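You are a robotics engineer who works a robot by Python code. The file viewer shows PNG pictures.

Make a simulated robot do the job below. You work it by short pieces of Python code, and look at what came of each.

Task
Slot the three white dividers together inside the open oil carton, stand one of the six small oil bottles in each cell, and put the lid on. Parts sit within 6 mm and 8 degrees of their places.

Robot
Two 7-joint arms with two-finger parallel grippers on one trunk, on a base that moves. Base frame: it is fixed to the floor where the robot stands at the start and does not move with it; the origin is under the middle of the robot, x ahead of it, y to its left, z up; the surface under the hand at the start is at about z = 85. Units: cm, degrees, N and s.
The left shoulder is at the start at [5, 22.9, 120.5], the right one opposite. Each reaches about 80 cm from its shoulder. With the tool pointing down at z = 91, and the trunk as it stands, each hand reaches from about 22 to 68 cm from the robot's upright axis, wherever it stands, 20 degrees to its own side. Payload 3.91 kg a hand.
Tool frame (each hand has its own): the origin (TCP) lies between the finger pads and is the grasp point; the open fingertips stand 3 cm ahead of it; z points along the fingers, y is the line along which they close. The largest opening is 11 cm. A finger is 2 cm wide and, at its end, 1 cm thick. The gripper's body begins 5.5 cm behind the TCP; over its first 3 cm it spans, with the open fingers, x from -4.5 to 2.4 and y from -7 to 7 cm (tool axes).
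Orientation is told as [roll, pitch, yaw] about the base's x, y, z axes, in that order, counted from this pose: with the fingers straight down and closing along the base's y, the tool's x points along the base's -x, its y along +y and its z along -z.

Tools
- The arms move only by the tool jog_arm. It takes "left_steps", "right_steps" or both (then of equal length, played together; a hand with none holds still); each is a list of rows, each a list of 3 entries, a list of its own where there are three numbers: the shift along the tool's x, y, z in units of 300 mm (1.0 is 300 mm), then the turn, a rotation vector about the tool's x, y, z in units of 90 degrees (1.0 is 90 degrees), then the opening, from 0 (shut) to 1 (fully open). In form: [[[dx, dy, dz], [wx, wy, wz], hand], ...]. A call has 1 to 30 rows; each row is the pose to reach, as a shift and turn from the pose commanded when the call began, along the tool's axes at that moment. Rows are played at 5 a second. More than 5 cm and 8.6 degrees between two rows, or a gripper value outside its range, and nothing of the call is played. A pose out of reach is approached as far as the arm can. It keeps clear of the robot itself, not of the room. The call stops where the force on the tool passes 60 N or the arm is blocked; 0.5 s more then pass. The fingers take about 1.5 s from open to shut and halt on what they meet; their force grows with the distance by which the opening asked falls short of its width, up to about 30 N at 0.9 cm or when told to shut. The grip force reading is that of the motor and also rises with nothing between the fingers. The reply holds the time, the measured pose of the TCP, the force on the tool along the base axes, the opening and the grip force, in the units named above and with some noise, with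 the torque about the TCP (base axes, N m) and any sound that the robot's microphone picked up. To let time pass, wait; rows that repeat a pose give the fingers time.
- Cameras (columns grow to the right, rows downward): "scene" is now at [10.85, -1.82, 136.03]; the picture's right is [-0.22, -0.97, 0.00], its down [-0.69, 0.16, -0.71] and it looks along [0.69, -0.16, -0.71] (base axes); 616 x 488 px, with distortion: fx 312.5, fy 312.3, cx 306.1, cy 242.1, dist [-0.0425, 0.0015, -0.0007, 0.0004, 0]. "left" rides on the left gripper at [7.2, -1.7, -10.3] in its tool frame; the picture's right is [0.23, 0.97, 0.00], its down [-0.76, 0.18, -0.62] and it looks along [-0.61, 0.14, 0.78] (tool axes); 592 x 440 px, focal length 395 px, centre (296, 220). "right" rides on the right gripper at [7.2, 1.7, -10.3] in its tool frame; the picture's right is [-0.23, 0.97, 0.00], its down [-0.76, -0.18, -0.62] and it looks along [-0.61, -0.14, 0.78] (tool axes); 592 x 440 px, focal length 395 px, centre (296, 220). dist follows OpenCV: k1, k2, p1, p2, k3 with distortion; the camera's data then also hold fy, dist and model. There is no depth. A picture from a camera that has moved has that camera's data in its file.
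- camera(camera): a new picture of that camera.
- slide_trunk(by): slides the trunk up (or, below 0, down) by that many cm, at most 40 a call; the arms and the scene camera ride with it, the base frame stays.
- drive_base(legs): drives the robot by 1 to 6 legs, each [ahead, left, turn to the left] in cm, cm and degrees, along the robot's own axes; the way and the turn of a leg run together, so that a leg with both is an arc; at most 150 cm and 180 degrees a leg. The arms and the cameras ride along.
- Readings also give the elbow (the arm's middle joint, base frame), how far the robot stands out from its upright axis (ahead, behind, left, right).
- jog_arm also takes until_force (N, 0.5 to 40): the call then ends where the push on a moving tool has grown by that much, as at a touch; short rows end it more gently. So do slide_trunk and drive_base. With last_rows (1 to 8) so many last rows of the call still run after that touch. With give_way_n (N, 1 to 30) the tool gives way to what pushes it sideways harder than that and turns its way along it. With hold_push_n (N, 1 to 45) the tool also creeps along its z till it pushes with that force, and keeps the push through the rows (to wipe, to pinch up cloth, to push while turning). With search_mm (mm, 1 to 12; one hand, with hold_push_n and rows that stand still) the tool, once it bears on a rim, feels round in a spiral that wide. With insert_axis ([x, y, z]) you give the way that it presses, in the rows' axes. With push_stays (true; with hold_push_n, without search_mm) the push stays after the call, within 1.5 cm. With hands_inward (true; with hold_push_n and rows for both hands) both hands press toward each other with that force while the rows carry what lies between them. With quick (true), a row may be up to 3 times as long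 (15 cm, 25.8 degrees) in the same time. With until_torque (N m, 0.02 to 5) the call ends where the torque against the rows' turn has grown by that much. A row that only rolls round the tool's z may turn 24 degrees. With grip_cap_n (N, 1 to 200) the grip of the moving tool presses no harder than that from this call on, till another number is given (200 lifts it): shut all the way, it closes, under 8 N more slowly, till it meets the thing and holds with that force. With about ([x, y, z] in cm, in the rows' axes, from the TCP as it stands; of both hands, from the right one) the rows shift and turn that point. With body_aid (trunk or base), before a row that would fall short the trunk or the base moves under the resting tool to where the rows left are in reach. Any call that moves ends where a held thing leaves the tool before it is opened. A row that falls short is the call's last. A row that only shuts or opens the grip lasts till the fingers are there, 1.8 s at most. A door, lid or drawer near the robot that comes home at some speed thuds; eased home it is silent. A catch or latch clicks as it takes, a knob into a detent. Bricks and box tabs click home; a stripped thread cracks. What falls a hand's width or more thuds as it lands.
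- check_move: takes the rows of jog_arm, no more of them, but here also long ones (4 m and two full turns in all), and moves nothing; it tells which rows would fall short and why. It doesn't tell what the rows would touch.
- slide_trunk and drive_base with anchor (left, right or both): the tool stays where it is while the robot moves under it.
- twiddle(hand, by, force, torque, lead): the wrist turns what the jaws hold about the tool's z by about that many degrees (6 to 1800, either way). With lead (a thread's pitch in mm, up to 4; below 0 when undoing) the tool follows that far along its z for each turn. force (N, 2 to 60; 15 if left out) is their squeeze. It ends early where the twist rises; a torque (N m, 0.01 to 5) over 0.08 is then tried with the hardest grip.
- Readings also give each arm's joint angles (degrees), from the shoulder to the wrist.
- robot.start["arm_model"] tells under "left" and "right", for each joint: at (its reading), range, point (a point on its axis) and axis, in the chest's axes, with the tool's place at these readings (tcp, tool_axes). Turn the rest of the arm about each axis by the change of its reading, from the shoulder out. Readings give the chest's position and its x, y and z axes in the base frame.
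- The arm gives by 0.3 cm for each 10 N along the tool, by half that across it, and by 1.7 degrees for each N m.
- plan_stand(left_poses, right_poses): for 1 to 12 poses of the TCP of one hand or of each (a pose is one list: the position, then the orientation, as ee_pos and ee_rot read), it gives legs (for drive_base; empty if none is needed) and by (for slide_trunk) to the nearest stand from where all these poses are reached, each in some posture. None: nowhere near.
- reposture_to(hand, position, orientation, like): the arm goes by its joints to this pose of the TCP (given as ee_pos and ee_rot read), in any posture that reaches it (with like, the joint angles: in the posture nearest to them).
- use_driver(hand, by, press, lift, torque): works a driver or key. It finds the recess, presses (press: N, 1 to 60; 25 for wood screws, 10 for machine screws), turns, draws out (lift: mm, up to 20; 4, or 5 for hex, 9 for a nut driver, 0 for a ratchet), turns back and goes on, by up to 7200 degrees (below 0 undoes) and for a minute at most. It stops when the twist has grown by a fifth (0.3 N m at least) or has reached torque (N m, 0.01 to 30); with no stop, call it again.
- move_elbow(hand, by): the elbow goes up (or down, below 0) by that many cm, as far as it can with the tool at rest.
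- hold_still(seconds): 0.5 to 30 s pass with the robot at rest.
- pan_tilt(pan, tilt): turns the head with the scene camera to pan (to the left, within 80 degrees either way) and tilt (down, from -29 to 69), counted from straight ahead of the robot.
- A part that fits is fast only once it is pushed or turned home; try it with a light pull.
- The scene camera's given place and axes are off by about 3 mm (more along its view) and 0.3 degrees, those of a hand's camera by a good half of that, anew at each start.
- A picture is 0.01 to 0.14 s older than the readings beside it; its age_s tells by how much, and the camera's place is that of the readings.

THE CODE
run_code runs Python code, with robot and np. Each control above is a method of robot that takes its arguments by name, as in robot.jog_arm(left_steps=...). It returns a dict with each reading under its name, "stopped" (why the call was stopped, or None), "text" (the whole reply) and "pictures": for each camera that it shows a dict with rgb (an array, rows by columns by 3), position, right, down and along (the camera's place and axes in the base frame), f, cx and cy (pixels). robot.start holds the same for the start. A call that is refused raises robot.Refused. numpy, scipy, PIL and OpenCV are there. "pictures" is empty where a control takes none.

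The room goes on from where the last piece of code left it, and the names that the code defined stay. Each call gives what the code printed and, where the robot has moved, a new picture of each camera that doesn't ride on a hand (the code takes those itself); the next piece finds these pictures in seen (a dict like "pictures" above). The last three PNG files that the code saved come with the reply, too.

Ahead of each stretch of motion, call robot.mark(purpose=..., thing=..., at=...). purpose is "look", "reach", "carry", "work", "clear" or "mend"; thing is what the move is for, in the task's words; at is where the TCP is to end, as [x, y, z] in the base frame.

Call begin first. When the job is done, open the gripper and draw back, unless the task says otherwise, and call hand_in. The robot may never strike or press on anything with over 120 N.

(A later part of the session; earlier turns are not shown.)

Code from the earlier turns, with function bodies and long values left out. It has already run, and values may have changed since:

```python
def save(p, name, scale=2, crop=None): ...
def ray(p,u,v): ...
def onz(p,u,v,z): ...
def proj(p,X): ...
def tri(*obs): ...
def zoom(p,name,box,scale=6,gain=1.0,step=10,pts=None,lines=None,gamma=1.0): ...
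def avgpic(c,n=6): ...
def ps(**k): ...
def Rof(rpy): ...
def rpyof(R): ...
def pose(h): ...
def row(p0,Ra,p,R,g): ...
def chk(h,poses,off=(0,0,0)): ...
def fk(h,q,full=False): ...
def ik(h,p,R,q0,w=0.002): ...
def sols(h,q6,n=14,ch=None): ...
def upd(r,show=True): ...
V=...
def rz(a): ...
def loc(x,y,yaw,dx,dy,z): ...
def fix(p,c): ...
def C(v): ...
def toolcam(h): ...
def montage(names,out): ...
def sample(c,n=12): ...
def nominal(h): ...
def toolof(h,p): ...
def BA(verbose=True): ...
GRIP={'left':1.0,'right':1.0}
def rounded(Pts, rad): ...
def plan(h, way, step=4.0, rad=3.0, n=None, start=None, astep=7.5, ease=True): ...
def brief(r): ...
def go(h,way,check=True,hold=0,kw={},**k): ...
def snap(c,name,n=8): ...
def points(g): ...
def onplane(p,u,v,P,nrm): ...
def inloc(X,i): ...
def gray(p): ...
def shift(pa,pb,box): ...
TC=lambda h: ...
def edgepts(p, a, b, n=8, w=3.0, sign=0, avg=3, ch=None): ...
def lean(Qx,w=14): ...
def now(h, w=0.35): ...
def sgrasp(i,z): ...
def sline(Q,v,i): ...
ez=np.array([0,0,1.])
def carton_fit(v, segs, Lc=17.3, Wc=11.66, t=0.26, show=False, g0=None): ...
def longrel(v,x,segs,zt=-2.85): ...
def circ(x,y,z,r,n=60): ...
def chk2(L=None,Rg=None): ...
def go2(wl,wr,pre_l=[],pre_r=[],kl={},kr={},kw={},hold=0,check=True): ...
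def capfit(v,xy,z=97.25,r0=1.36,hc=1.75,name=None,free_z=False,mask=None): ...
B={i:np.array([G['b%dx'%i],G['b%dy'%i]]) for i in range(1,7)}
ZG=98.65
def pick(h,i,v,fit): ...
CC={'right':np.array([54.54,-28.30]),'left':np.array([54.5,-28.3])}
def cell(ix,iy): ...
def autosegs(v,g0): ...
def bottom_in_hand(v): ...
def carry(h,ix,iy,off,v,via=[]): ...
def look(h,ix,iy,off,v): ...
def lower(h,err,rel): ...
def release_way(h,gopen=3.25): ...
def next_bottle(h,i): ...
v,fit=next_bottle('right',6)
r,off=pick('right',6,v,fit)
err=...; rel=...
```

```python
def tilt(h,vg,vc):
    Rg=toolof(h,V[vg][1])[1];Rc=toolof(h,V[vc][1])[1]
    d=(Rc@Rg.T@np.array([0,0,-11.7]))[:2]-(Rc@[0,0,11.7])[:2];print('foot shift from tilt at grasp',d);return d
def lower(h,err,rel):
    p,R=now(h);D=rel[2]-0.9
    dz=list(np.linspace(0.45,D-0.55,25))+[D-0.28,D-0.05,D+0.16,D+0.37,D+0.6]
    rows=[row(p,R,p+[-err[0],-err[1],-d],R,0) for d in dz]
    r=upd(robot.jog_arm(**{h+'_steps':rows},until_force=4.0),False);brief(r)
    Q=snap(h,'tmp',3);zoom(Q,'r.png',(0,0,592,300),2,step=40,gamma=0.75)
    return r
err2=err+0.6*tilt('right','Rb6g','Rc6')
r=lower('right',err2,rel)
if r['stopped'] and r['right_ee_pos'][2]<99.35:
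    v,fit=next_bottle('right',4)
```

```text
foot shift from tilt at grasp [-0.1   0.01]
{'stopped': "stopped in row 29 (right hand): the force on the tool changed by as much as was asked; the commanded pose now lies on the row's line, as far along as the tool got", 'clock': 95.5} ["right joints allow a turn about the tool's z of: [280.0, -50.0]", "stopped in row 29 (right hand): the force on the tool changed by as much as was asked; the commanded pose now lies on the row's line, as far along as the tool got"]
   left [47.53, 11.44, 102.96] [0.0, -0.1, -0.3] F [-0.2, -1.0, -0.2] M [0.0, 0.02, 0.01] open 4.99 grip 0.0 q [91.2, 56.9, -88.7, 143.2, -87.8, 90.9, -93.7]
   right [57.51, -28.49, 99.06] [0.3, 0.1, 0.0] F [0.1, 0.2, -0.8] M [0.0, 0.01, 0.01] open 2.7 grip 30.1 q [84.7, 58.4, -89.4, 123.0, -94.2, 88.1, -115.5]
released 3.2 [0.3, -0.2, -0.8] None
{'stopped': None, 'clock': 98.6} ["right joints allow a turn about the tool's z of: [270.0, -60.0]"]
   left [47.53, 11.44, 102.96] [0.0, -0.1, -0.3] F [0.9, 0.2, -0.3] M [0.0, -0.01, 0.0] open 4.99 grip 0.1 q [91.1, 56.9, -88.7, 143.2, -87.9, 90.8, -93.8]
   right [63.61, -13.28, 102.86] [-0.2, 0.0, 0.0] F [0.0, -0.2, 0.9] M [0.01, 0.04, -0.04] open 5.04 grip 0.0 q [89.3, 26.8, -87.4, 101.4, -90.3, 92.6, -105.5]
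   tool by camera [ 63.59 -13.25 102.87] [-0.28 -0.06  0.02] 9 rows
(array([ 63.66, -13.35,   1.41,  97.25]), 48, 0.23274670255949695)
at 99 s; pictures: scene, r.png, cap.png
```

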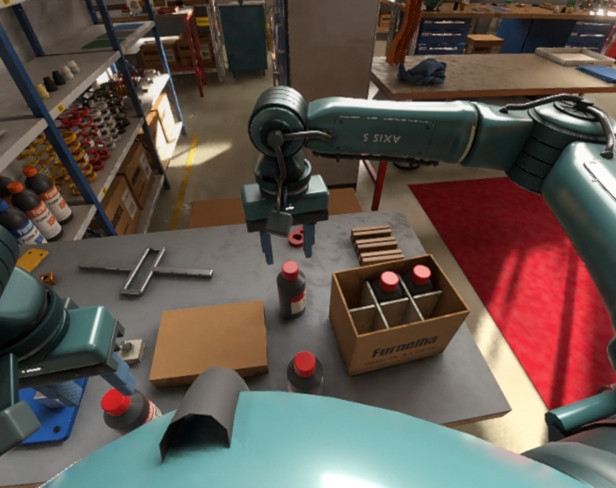

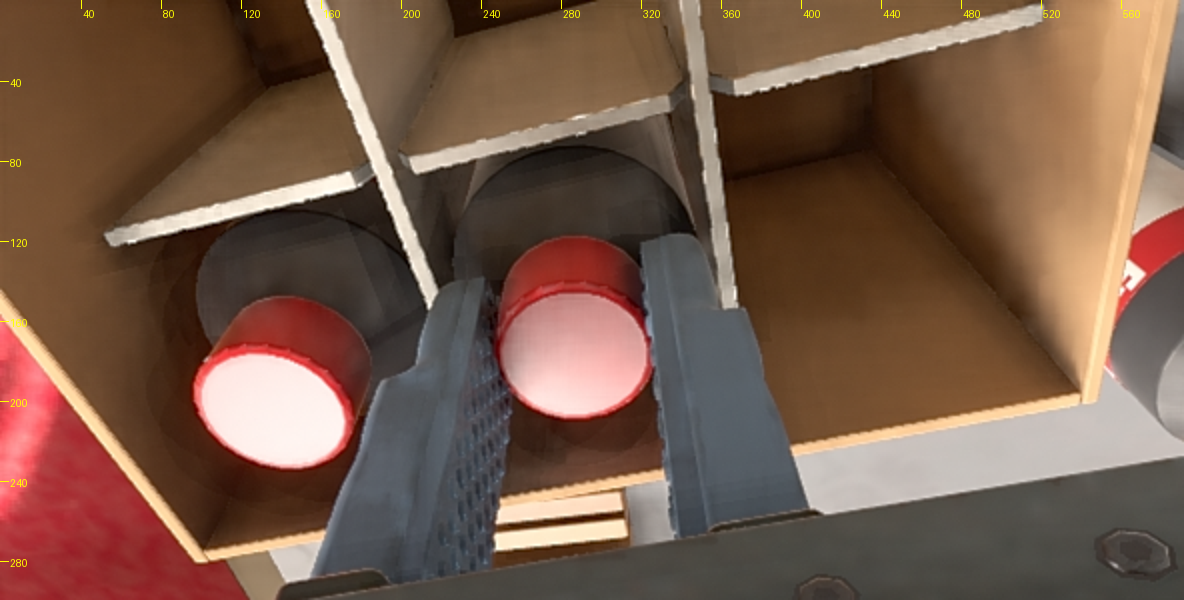

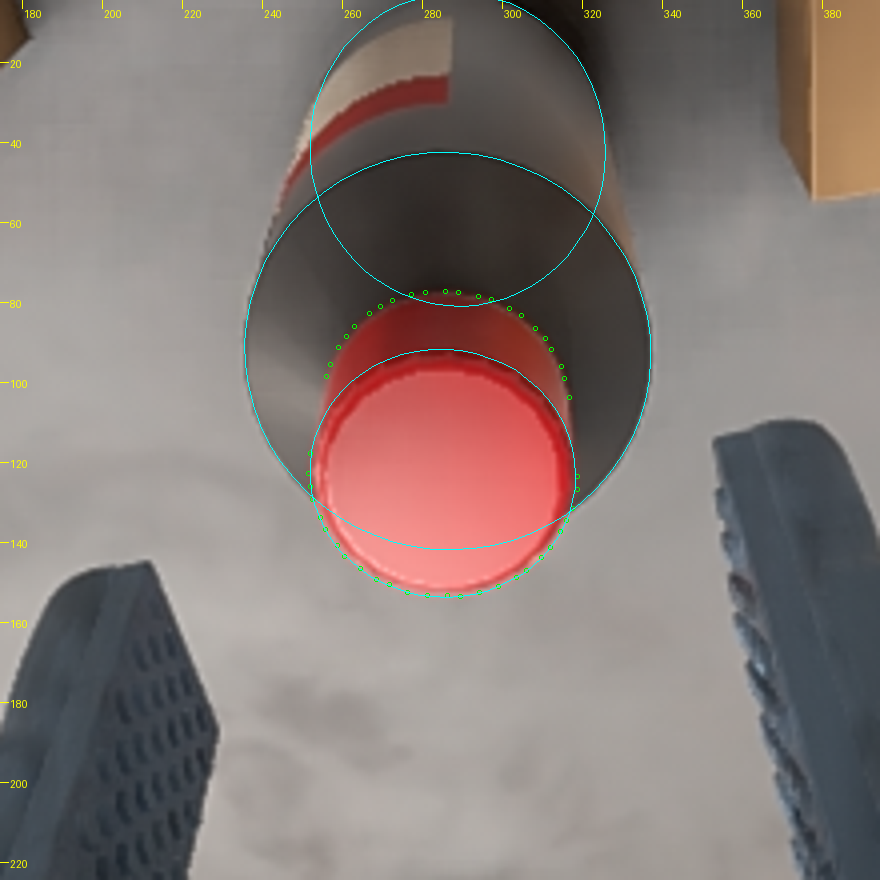

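```python
r,off=pick('right',4,v,fit)
if 2.5<r['right_opening']<2.9 and np.abs(off).max()<0.4:
    err,rel=carry('right',-1,-1,off,'Rc4');err2=err+0.6*tilt('right','Rb4g','Rc4');print(err2)
```

```text
{'stopped': None, 'clock': 100.5} ["right joints allow a turn about the tool's z of: [280.0, -60.0]"]
   left [47.54, 11.45, 102.96] [0.0, -0.1, -0.3] F [-0.2, -0.4, 0.2] M [-0.01, 0.0, 0.01] open 4.99 grip 0.0 q [91.1, 56.9, -88.7, 143.2, -87.9, 90.8, -93.7]
   right [63.65, -13.5, 98.74] [0.1, -0.2, 0.0] F [-0.7, 0.3, 1.3] M [0.01, -0.03, 0.0] open 2.66 grip 30.2 q [85.3, 27.2, -90.0, 101.2, -94.6, 88.5, -106.0]
cap fit [ 63.62 -13.47   1.38  97.23] 41 0.61 offset from TCP (base axes) [0.01 0.02]
{'stopped': None, 'clock': 103.5} ["right joints allow a turn about the tool's z of: [290.0, -50.0]"]
   left [47.55, 11.44, 102.96] [0.0, 0.0, -0.3] F [-0.5, 0.6, 0.4] M [0.0, 0.01, 0.02] open 4.99 grip 0.0 q [91.4, 56.9, -88.4, 143.2, -87.4, 91.0, -93.8]
   right [51.68, -33.94, 112.66] [0.0, 0.2, -0.1] F [0.3, 0.6, -1.8] M [-0.01, 0.02, -0.02] open 2.66 grip 29.9 q [102.4, 72.0, -78.9, 130.3, -71.7, 104.8, -119.0]
   tool by camera [ 51.69 -33.92 112.66] [-0.01  0.19  0.02] 14 rows
['Fo', 'Fi', 'Lo', 'Li']
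Rc4 carton [ 54.49 -28.28   0.26  98.07] rms 0.08 TCP rel. to rim centre [-2.8  -5.59 14.59] rot [-0.02  0.19 -0.13]
foot minus cell centre [-0.03  0.05]  by reading [-0.03  0.03]
foot shift from tilt at grasp [-0.03 -0.03]
[-0.05  0.03]
at 104 s; pictures: scene, cap.png, r.png
```

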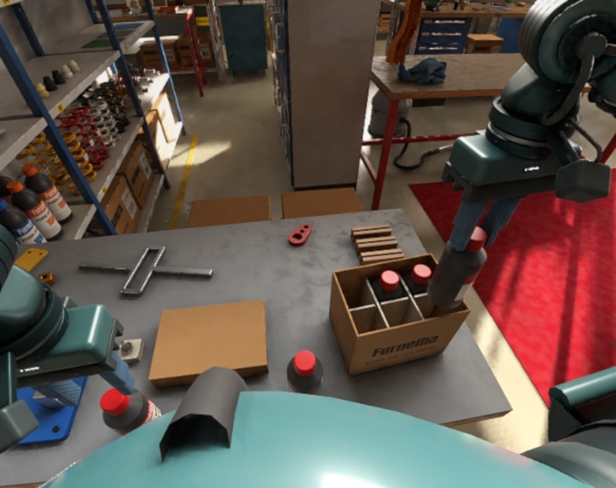

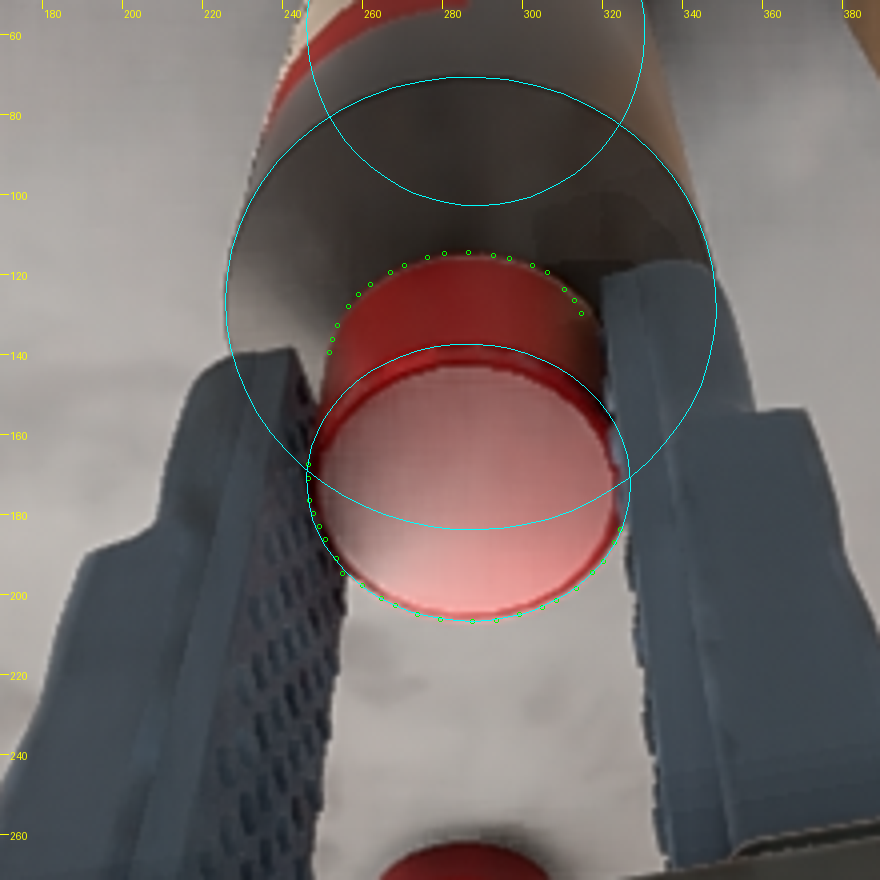

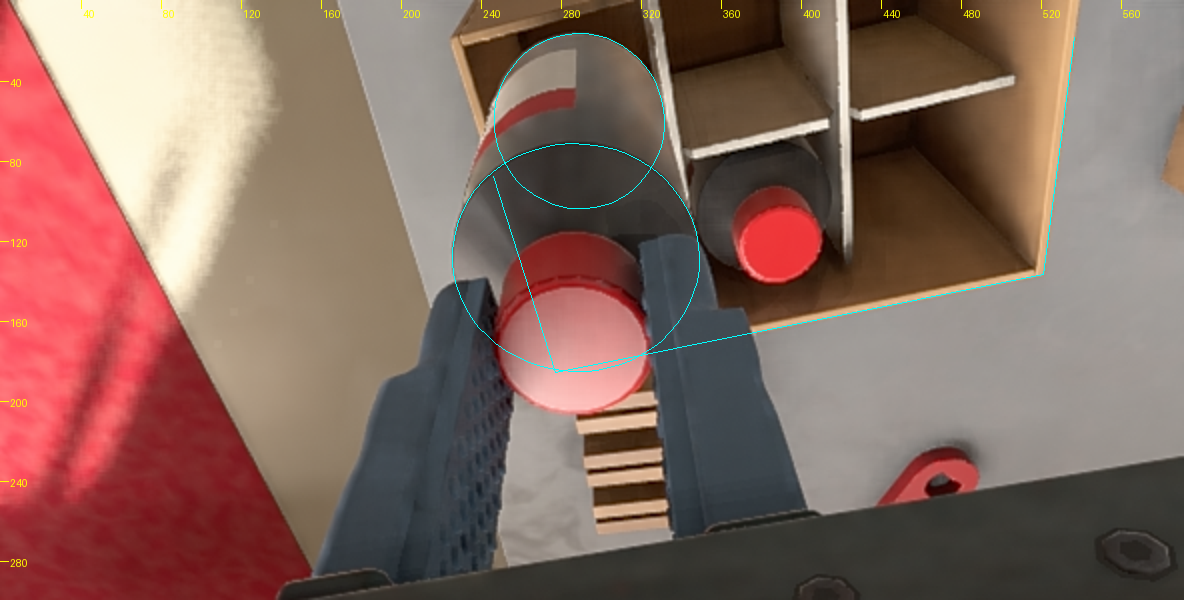

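```python
r=lower('right',err2,rel)
if r['stopped'] and r['right_ee_pos'][2]<99.35:
    v,fit=next_bottle('right',1)
```

```text
{'stopped': "stopped in row 29 (right hand): the force on the tool changed by as much as was asked; the commanded pose now lies on the row's line, as far along as the tool got", 'clock': 110.1} ["right joints allow a turn about the tool's z of: [290.0, -50.0]", "stopped in row 29 (right hand): the force on the tool changed by as much as was asked; the commanded pose now lies on the row's line, as far along as the tool got"]
   left [47.53, 11.44, 102.96] [0.0, -0.1, -0.3] F [-0.5, 0.7, 0.6] M [0.0, -0.01, 0.0] open 4.99 grip 0.1 q [91.3, 56.9, -88.6, 143.2, -87.7, 90.9, -93.7]
   right [51.74, -33.84, 99.12] [0.0, 0.2, -0.1] F [0.1, -0.2, -2.0] M [0.0, 0.01, 0.0] open 2.66 grip 30.2 q [85.2, 74.8, -90.9, 134.4, -94.6, 87.1, -120.3]
released 3.25 [-0.1, 0.5, -0.5] None
{'stopped': None, 'clock': 113.6} ["right joints allow a turn about the tool's z of: [250.0, -90.0]"]
   left [47.54, 11.43, 102.96] [0.0, -0.1, -0.3] F [0.6, -0.2, 0.6] M [-0.02, 0.0, 0.01] open 4.99 grip 0.1 q [90.9, 56.9, -88.9, 143.2, -88.3, 90.7, -93.8]
   right [47.3, -12.19, 103.0] [0.2, -0.2, -0.3] F [0.0, -0.6, 0.0] M [-0.02, 0.01, -0.01] open 4.97 grip 0.0 q [90.8, 26.8, -88.6, 132.8, -88.5, 90.7, -73.8]
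   tool by camera [ 47.3  -12.21 102.97] [ 0.18 -0.21 -0.26] 11 rows
(array([ 47.43, -12.3 ,   1.41,  97.25]), 48, 0.2806864270994836)
at 114 s; pictures: scene, r.png, cap.png
```

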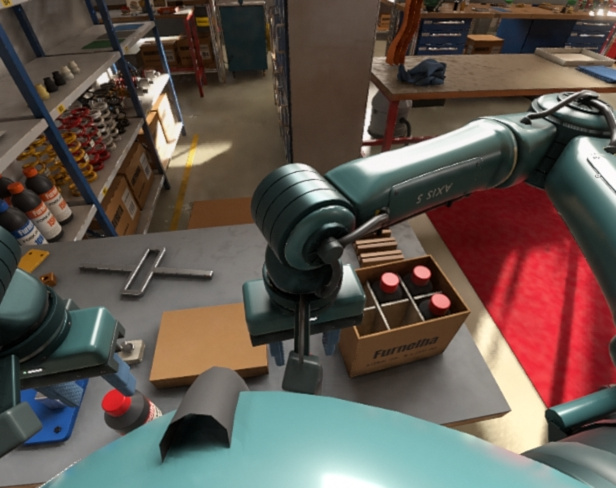

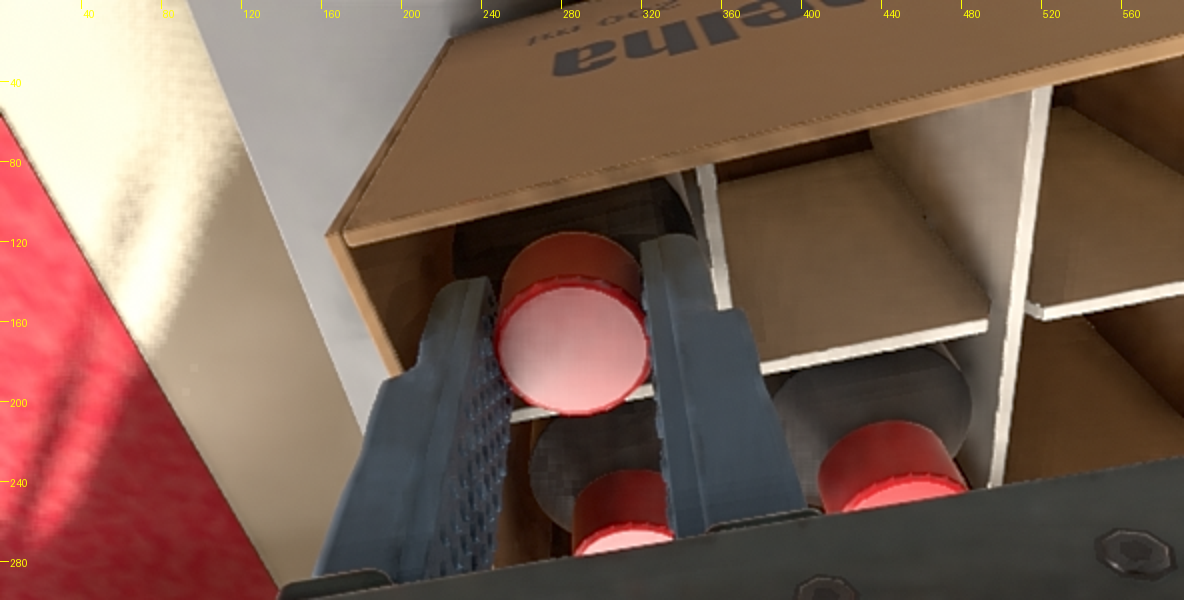

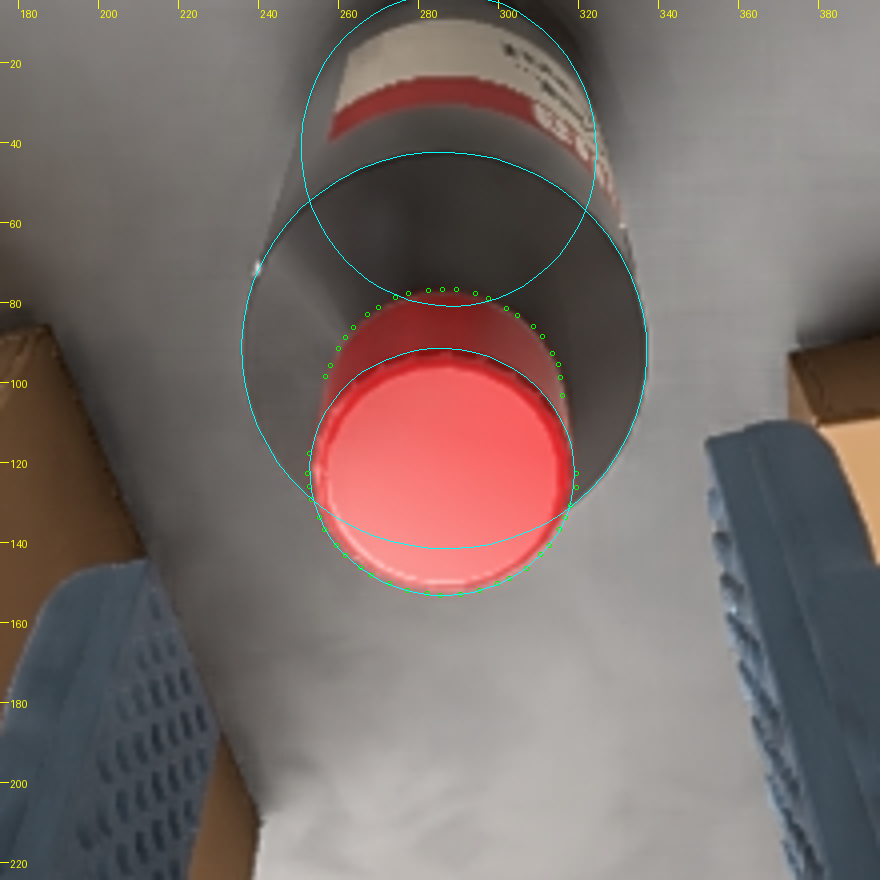

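```python
r,off=pick('right',1,v,fit)
if 2.5<r['right_opening']<2.9 and np.abs(off).max()<0.4:
    err,rel=carry('right',-1,0,off,'Rc1');err2=err+0.6*tilt('right','Rb1g','Rc1');print(err2)
```

```text
{'stopped': None, 'clock': 115.4} ["right joints allow a turn about the tool's z of: [250.0, -90.0]"]
   left [47.53, 11.44, 102.96] [0.0, -0.1, -0.3] F [-0.2, 0.3, -0.7] M [0.0, 0.0, -0.04] open 4.99 grip 0.0 q [91.2, 56.9, -88.6, 143.2, -87.8, 90.9, -93.7]
   right [47.38, -12.19, 98.7] [-0.2, 0.2, 0.3] F [-0.1, -0.3, -0.7] M [0.0, 0.0, 0.01] open 2.72 grip 29.8 q [87.4, 26.8, -94.8, 132.0, -95.5, 87.2, -74.9]
cap fit [ 47.52 -12.31   1.41  97.25] 39 0.44 offset from TCP (base axes) [ 0.05 -0.  ]
{'stopped': None, 'clock': 118.3} ["right joints allow a turn about the tool's z of: [280.0, -60.0]"]
   left [47.53, 11.43, 103.0] [0.0, -0.1, -0.3] F [-0.2, -0.2, -0.1] M [-0.01, -0.01, -0.02] open 4.99 grip 0.1 q [91.6, 56.9, -88.3, 143.2, -87.1, 91.1, -93.7]
   right [51.79, -28.39, 112.76] [-0.2, 0.3, -0.2] F [-0.3, -0.9, -2.6] M [-0.02, 0.01, 0.0] open 2.71 grip 30.1 q [97.7, 60.6, -73.5, 130.9, -71.3, 104.9, -106.5]
   tool by camera [ 51.8  -28.41 112.68] [-0.11  0.25 -0.21] 12 rows
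['Fo', 'Fi', 'No', 'Ni', 'Ro', 'Ri', 'Lo', 'Li']
Rc1 carton [ 54.51 -28.48   0.92  98.01] rms 0.22 TCP rel. to rim centre [-2.7   0.09 14.53] rot [-0.02  0.21 -1.14]
foot minus cell centre [0.11 0.11]  by reading [ 0.12 -0.08]
foot shift from tilt at grasp [0.04 0.02]
[0.13 0.12]
at 118 s; pictures: scene, cap.png, r.png
```

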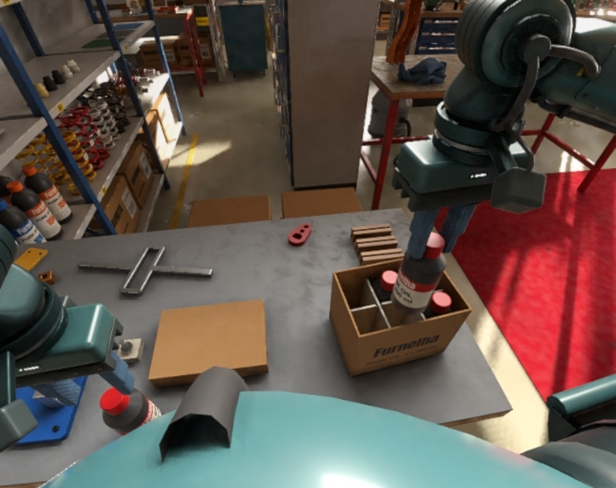

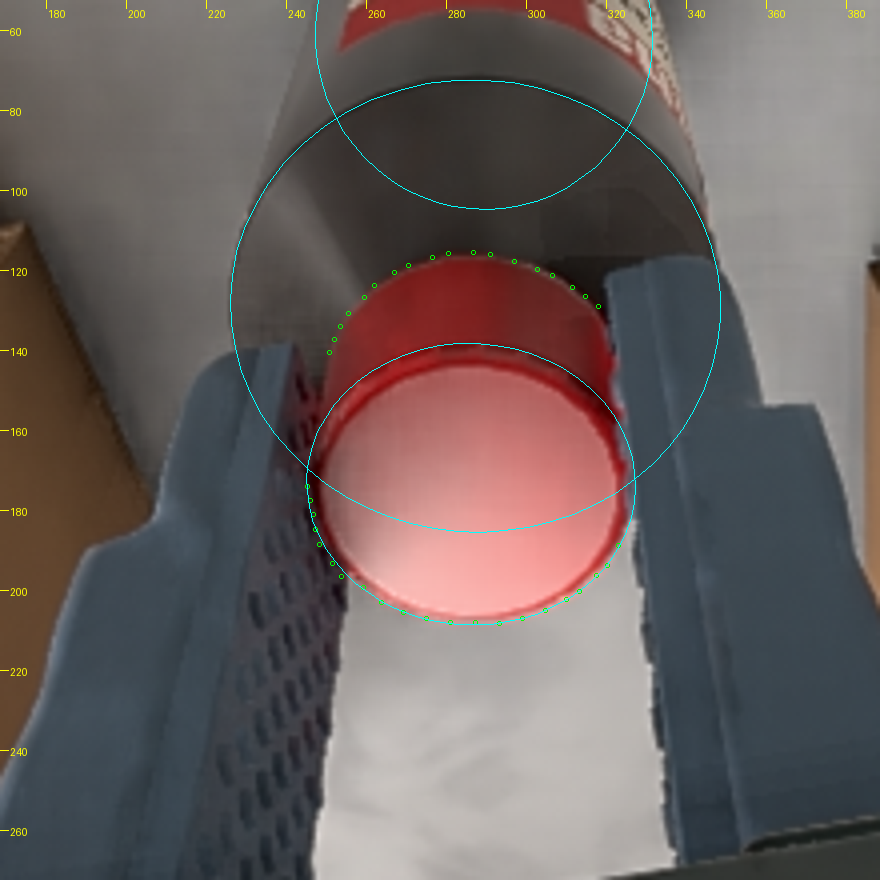

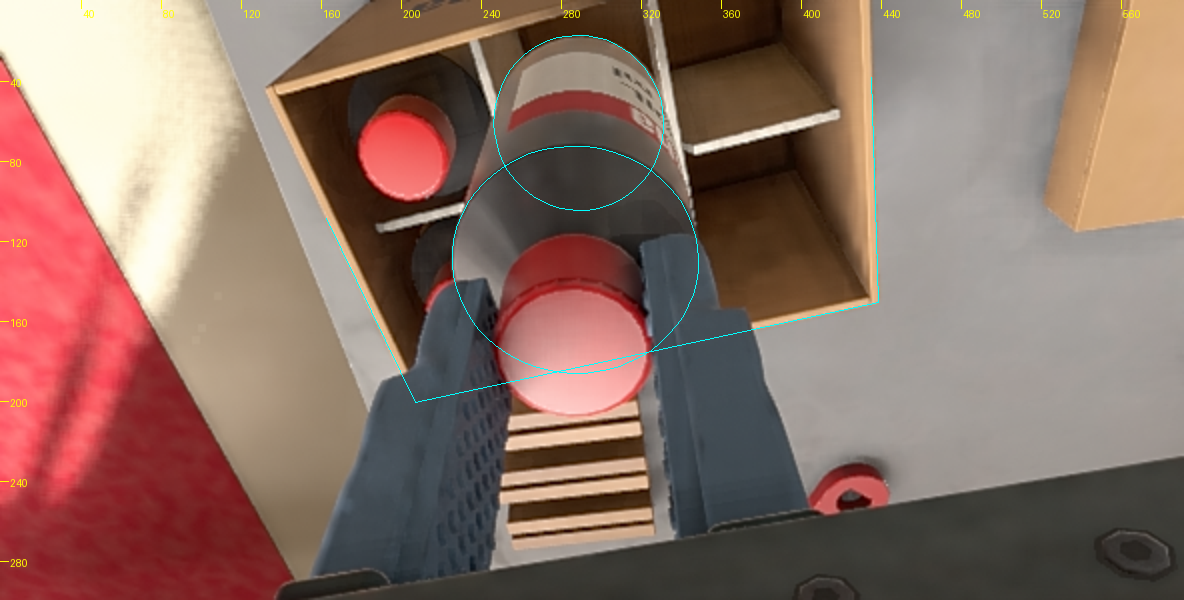

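```python
CC['right']=np.array([54.52,-28.46]);CC['left']=np.array([54.48,-28.46])
r=lower('right',err2*0.85,rel)
```

```text
{'stopped': "stopped in row 29 (right hand): the force on the tool changed by as much as was asked; the commanded pose now lies on the row's line, as far along as the tool got", 'clock': 124.8} ["right joints allow a turn about the tool's z of: [280.0, -60.0]", "stopped in row 29 (right hand): the force on the tool changed by as much as was asked; the commanded pose now lies on the row's line, as far along as the tool got"]
   left [47.53, 11.44, 102.96] [0.0, -0.1, -0.3] F [-0.7, 0.3, 0.2] M [0.01, 0.0, -0.01] open 4.99 grip 0.1 q [91.3, 56.9, -88.5, 143.2, -87.6, 90.9, -93.7]
   right [51.75, -28.54, 99.05] [-0.2, 0.3, -0.2] F [0.6, -0.7, -1.0] M [0.01, 0.02, 0.0] open 2.71 grip 29.8 q [80.1, 63.6, -85.4, 135.2, -95.9, 90.3, -108.4]
at 125 s; pictures: scene, r.png
```

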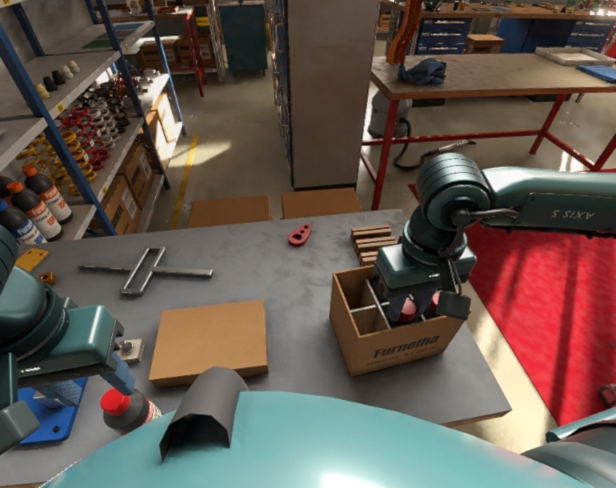

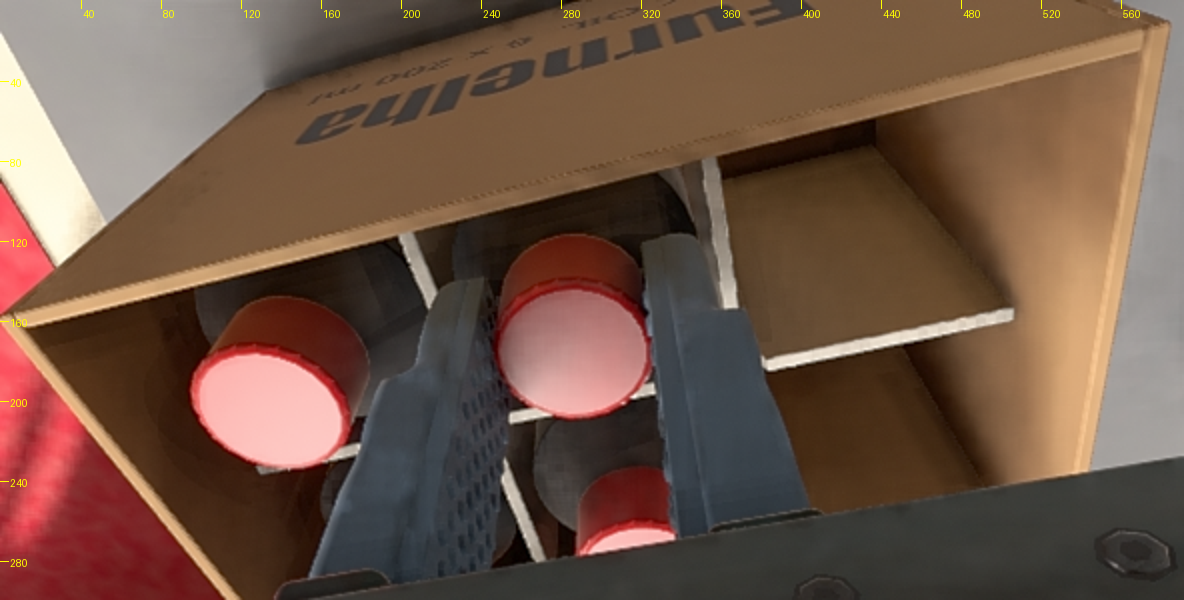

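```python
way=release_way('right')
robot.mark(purpose='clear',thing='small oil bottle',at=[57,-43,106])
r=go('right',way+[([57,-43,106],[0,0,0],0.0)],step=3.2,rad=[0.3,2.8])
snap('left','Lb3');f=capfit('Lb3',B[3],r0=1.42,name='cap.png');print(f);fit=f[0];v='Lb3'
print(toolof('left',V['Lb3'][1])[0])
```

```text
released 3.23 [-0.5, 0.0, -1.2] None
{'stopped': None, 'clock': 127.5} ["right joints allow a turn about the tool's z of: [310.0, -30.0]"]
   left [47.53, 11.44, 102.96] [0.0, -0.1, -0.3] F [0.1, 0.7, -0.4] M [0.01, 0.0, 0.01] open 4.99 grip 0.1 q [91.3, 56.9, -88.5, 143.2, -87.6, 90.9, -93.7]
   right [57.0, -43.04, 106.09] [0.0, 0.0, 0.2] F [0.1, 0.7, -0.5] M [-0.01, 0.0, 0.01] open 0.01 grip 23.1 q [84.5, 79.9, -75.8, 117.7, -86.8, 98.2, -142.3]
   tool by camera [ 57.02 -42.94 106.06] [-0.01 -0.07  0.18] 8 rows
(array([47.73, 11.7 ,  1.43, 97.25]), 48, 0.29435752812231153)
[ 47.54  11.64 102.95]
at 127 s; pictures: scene, cap.png
```

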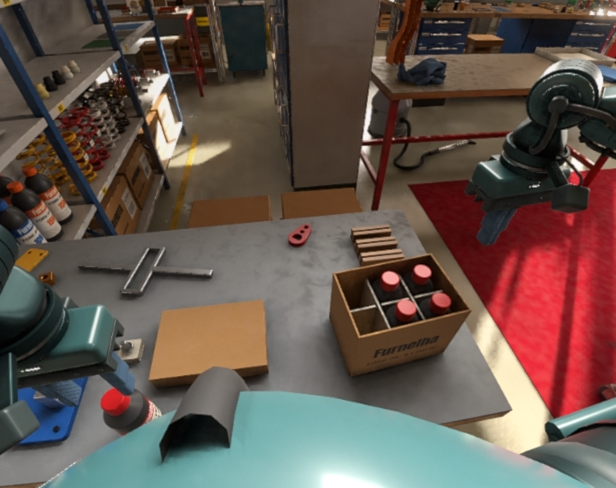

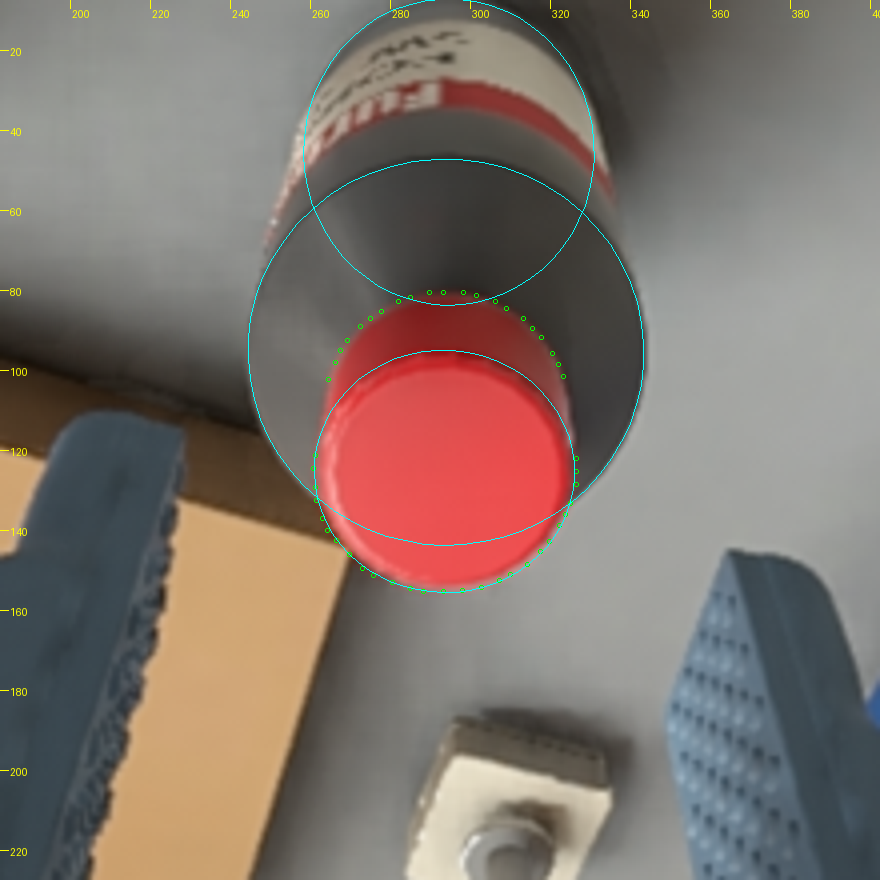

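```python
r,off=pick('left',3,v,fit)
if 2.5<r['left_opening']<2.9 and np.abs(off).max()<0.4:
    err,rel=carry('left',1,1,off,'Lc3');err2=err+0.6*tilt('left','Lb3g','Lc3');print(err2)
```

```text
{'stopped': None, 'clock': 129.4} ["left joints allow a turn about the tool's z of: [70.0, -260.0]"]
   left [47.84, 11.46, 98.59] [0.0, 0.0, -0.3] F [0.1, 1.0, 0.2] M [-0.01, 0.05, 0.01] open 2.7 grip 30.2 q [84.9, 56.8, -93.3, 142.4, -97.7, 87.6, -94.2]
   right [56.98, -43.05, 106.09] [-0.1, 0.0, 0.1] F [0.4, -0.6, -0.2] M [0.0, 0.0, -0.02] open 0.01 grip 23.5 q [84.6, 79.9, -75.8, 117.8, -86.8, 98.2, -142.2]
cap fit [47.86 11.63  1.4  97.23] 33 0.5 offset from TCP (base axes) [ 0.01 -0.01]
{'stopped': None, 'clock': 133.0} ["left joints allow a turn about the tool's z of: [80.0, -280.0]"]
   left [57.51, -22.91, 112.68] [0.0, 0.0, 0.3] F [-0.4, -1.2, -1.9] M [0.0, 0.0, -0.01] open 2.69 grip 29.8 q [105.0, -14.3, -86.1, 70.6, -76.3, 94.8, -93.5]
   right [57.02, -43.02, 106.12] [-0.1, 0.0, 0.2] F [-0.2, -0.1, 0.0] M [-0.02, -0.01, -0.01] open 0.01 grip 23.0 q [83.5, 79.8, -74.8, 117.8, -87.0, 98.3, -142.2]
   tool by camera [ 57.53 -22.86 112.72] [-0.01 -0.04  0.27] 17 rows
['Fo', 'Fi', 'Ro', 'Ri']
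Lc3 carton [ 54.43 -28.37   0.68  98.18] rms 0.26 TCP rel. to rim centre [ 3.2   5.57 14.62] rot [-0.01 -0.08 -0.44]
foot minus cell centre [ 0.36 -0.01]  by reading [0.19 0.02]
foot shift from tilt at grasp [ 0.   -0.01]
[ 0.36 -0.02]
at 133 s; pictures: scene, cap.png, r.png
```

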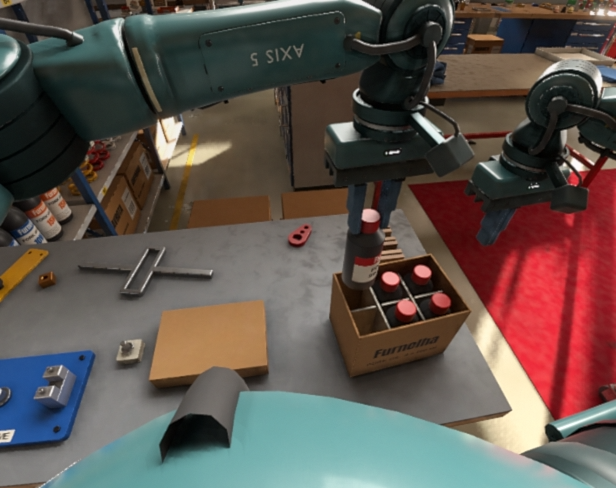

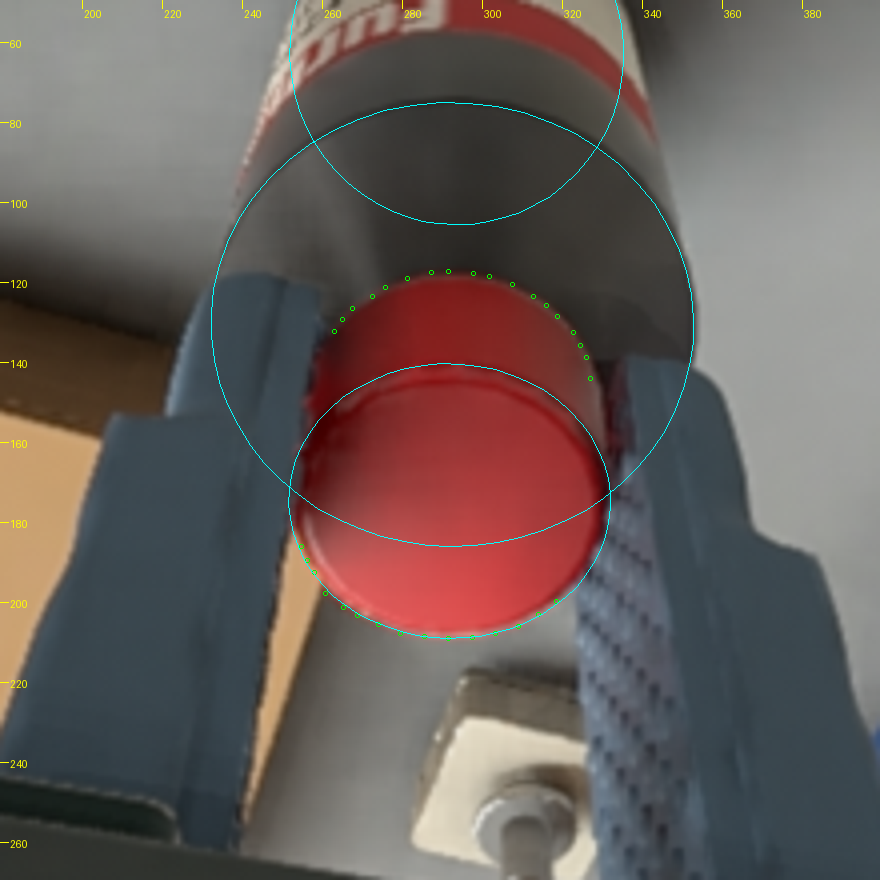

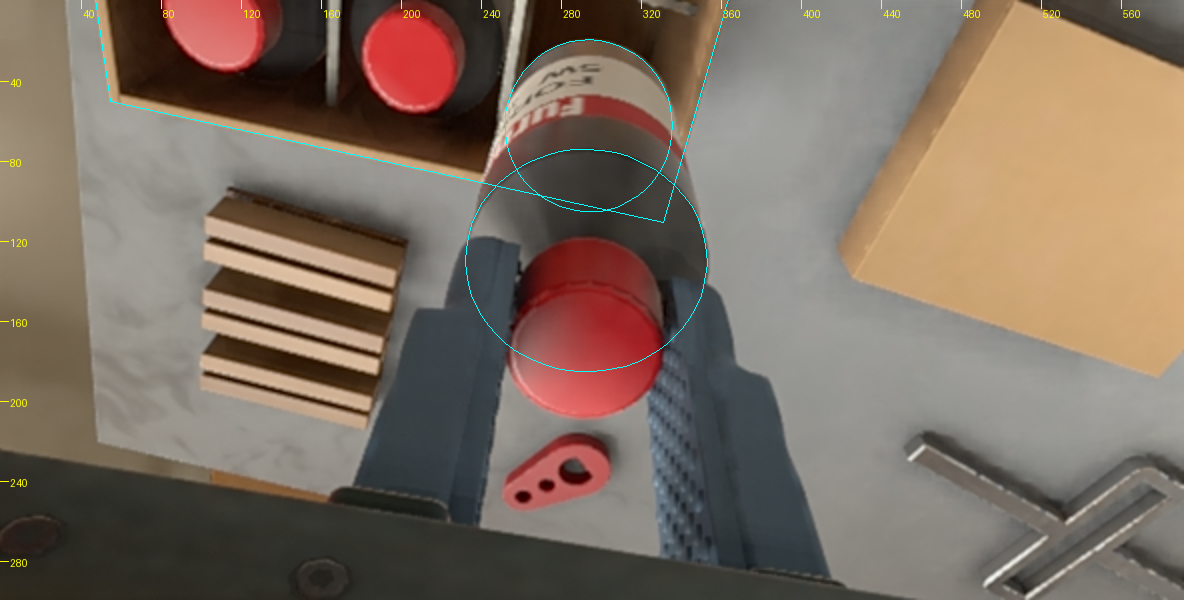

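```python
segs=autosegs('Lc3',[54.43,-28.37,0.7,98.1]);print(segs)
x,rel=carton_fit('Lc3',segs+[('Lo',.56,.74),('Li',.56,.72)],g0=[54.43,-28.37,0.7,98.1],show=True)
p,R=toolof('left',V['Lc3'][1]);err=rel[:2]+off+(R@[0,0,13.7])[:2]-cell(1,1);print(err)
zoom(V['Lc3'][1],'r.png',(230,0,380,110),8,gamma=0.7)
```

```text
[('Fo', np.float64(0.06), np.float64(0.5799999999999998)), ('Fi', np.float64(0.06), np.float64(0.5799999999999998)), ('Ro', np.float64(0.8199999999999998), np.float64(0.94)), ('Ri', np.float64(0.8199999999999998), np.float64(0.94))]
Lc3 carton [ 54.4  -28.34   0.65  98.25] rms 0.42 TCP rel. to rim centre [ 3.23  5.53 14.55] rot [-0.01 -0.08 -0.41]
[ 0.39 -0.05]
at 133 s; pictures: fit.png, r.png
```

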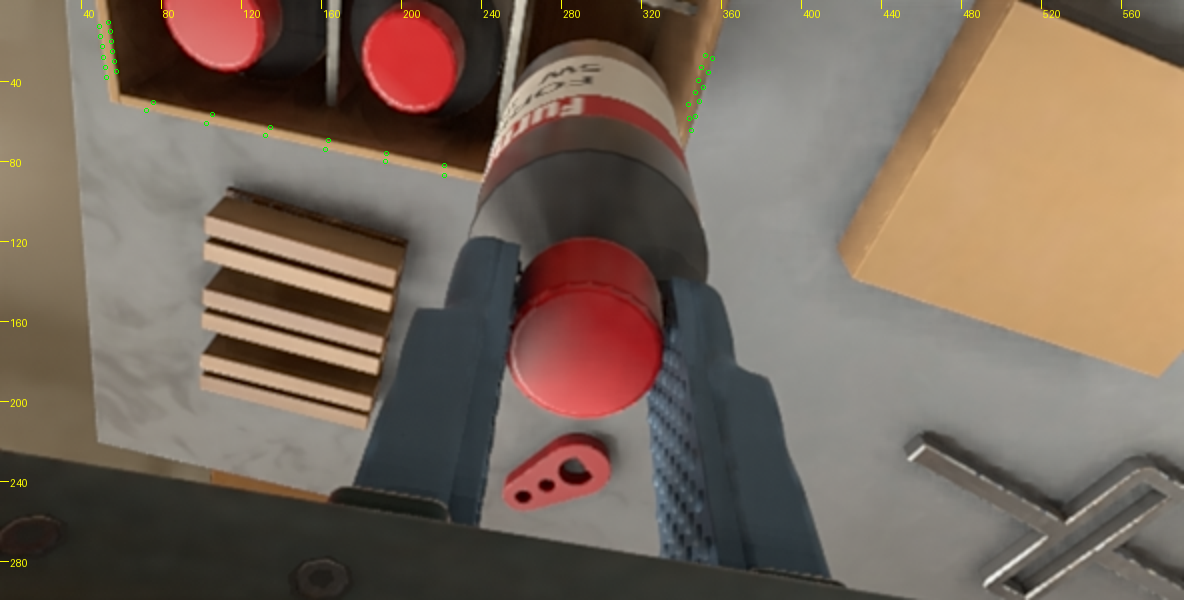

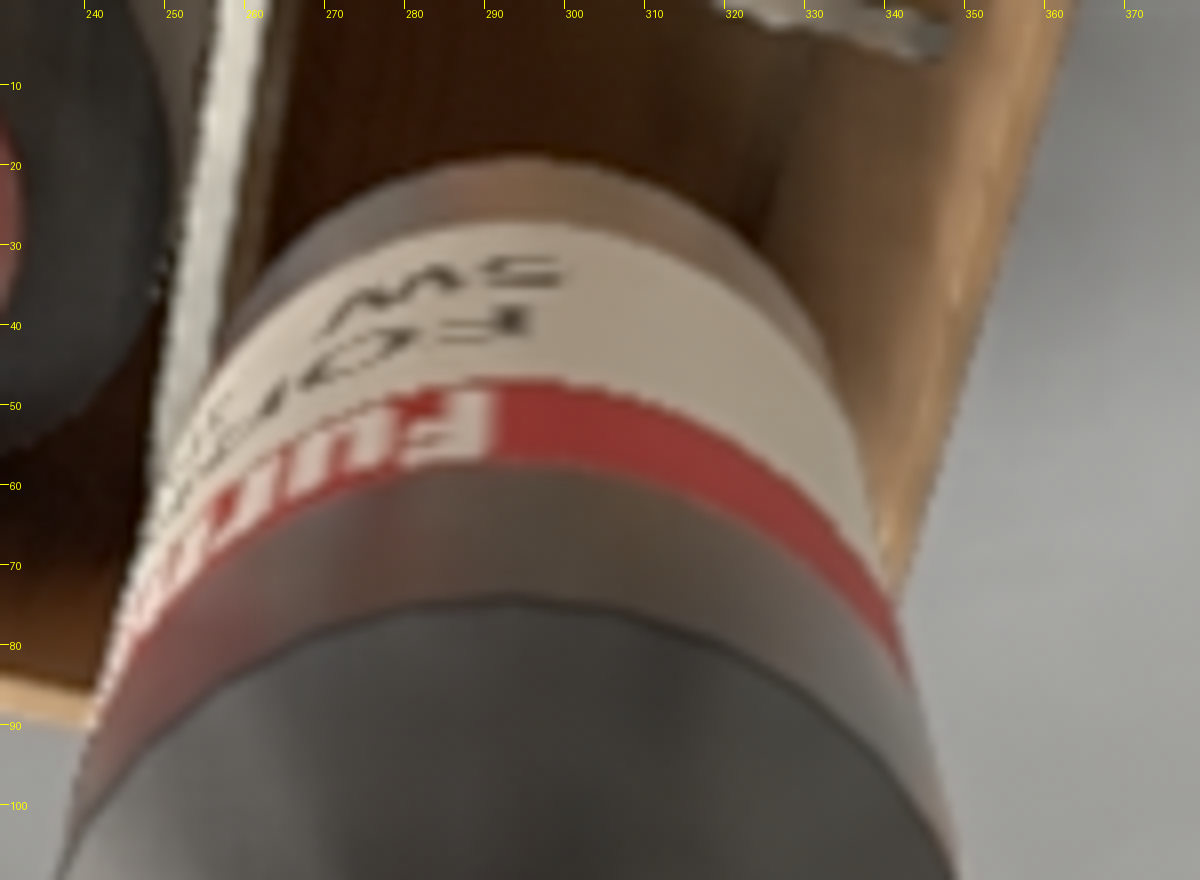

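```python
def lower(h,err,rel):
    p,R=now(h);D=rel[2]-0.9
    dz=[0.15,0.35]+list(np.linspace(0.75,D-0.55,23))+[D-0.28,D-0.05,D+0.16,D+0.37,D+0.6]
    rows=[row(p,R,p+[-err[0],-err[1],-d],R,0) for d in dz]
    r=upd(robot.jog_arm(**{h+'_steps':rows},until_force=4.0),False);brief(r)
    Q=snap(h,'tmp',3);zoom(Q,'r.png',(0,0,592,300),2,step=40,gamma=0.75)
    return r
r=lower('left',np.array([0.33,0.0]),rel)
```

```text
{'stopped': "stopped in row 30 (left hand): the force on the tool changed by as much as was asked; the commanded pose now lies on the row's line, as far along as the tool got", 'clock': 140.1} ["left joints allow a turn about the tool's z of: [80.0, -260.0]", "stopped in row 30 (left hand): the force on the tool changed by as much as was asked; the commanded pose now lies on the row's line, as far along as the tool got"]
   left [57.11, -22.65, 98.91] [-0.1, 0.0, 0.2] F [-0.5, 0.6, -0.6] M [-0.01, 0.01, 0.0] open 2.7 grip 30.0 q [92.1, -14.1, -97.9, 75.3, -85.8, 82.4, -90.6]
   right [56.99, -43.04, 106.12] [-0.1, 0.0, 0.1] F [-0.8, 0.1, 0.0] M [-0.01, 0.0, 0.01] open 0.01 grip 23.4 q [83.5, 79.9, -74.8, 117.8, -87.0, 98.3, -142.2]
at 140 s; pictures: scene, r.png
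```

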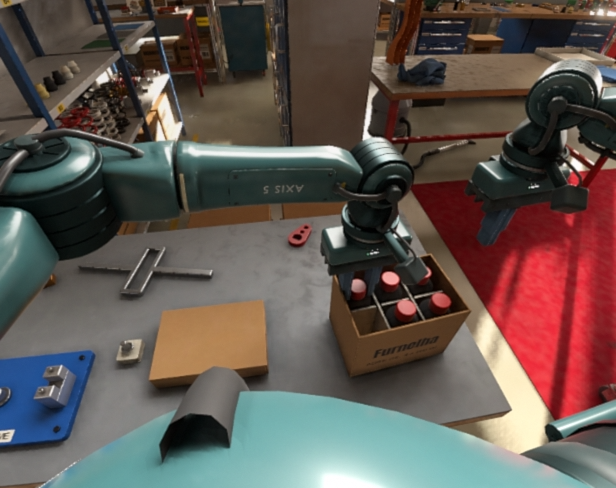

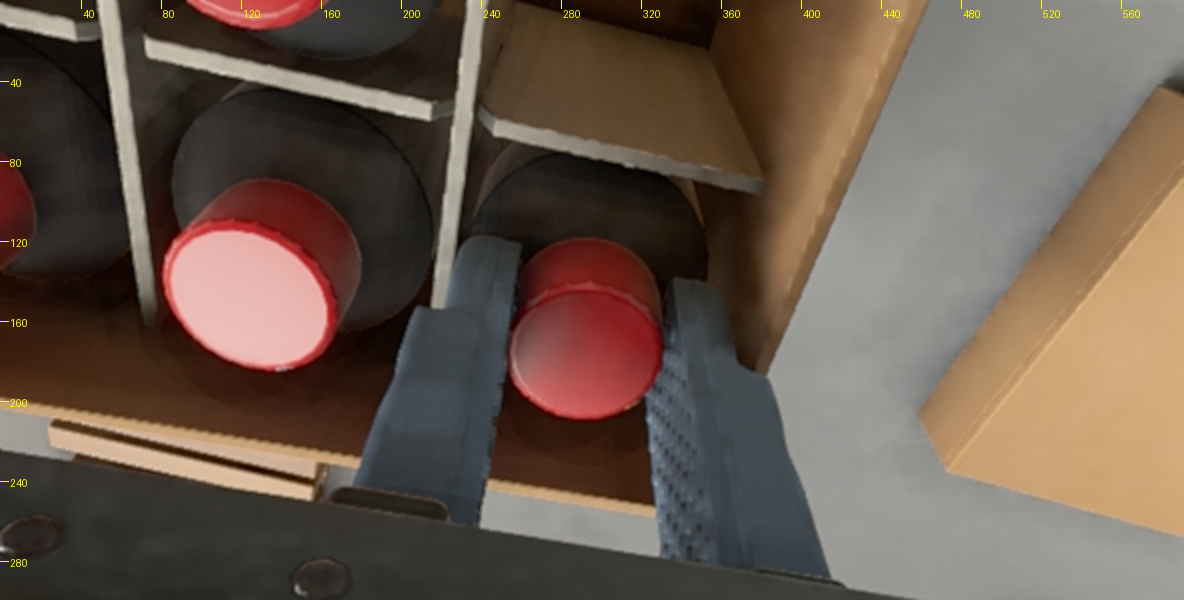

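```python
t=TC('left');Qx=V['tmp'][1]
e=edgepts(Qx,(457,15),(390,170),5,4,0);print('wall outer edge, tool y',np.array([onplane(t,*uv,ez*0.8,ez) for uv in e])[:,1])
def release_way(h,gopen=3.2,dy=0.0):
    p,R=now(h);robot.mark(purpose='clear',thing='small oil bottle',at=[float(p[0]),float(p[1]),104.5])
    r=upd(robot.jog_arm(**{h+'_steps':[[[0,dy/30,0],[0,0,0],gopen/11]]*2}),False);GRIP[h]=gopen/11
    print('released',r[h+'_ee_pos'],r[h+'_opening'],r[h+'_ft_force'],r['stopped']);p,R=now(h)
    return [([p[0],p[1],102.3],R,gopen/11),([p[0],p[1],105.3],R,3.6/11)]
way=release_way('left',3.2,-0.12)
i=2;h='left'
robot.mark(purpose='reach',thing='small oil bottle',at=[float(B[i][0]),float(B[i][1]),ZG])
r=go(h,way+[([*B[i],105.5],[0,0,0],5/11),([*B[i],103],[0,0,0],None)],step=3.0,rad=[0.3,2.8,2.4])
v='Lb2';snap(h,v);f=capfit(v,B[i],r0=1.42,name='cap.png');print(f);fit=f[0]
```

```text
wall outer edge, tool y [2.99 2.99 3.   3.   3.01]
released [57.14, -22.79, 98.92] 3.19 [-0.1, -0.8, 0.6] None
{'stopped': None, 'clock': 143.4} ["left joints allow a turn about the tool's z of: [90.0, -250.0]"]
   left [47.22, -0.24, 102.92] [-0.1, 0.3, 0.3] F [-0.6, 1.0, -0.6] M [0.04, 0.0, 0.0] open 5.03 grip 0.0 q [98.4, 28.0, -94.6, 133.4, -84.8, 84.3, -74.7]
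   right [57.0, -43.05, 106.13] [-0.1, 0.0, 0.1] F [0.0, -0.6, 1.0] M [0.01, 0.03, 0.03] open 0.01 grip 23.3 q [83.8, 79.8, -74.6, 117.7, -86.8, 98.7, -142.2]
   tool by camera [ 47.23  -0.18 102.91] [-0.11  0.2   0.28] 12 rows
(array([47.38,  0.04,  1.41, 97.25]), 48, 0.400297117061265)
at 143 s; pictures: scene, cap.png
```

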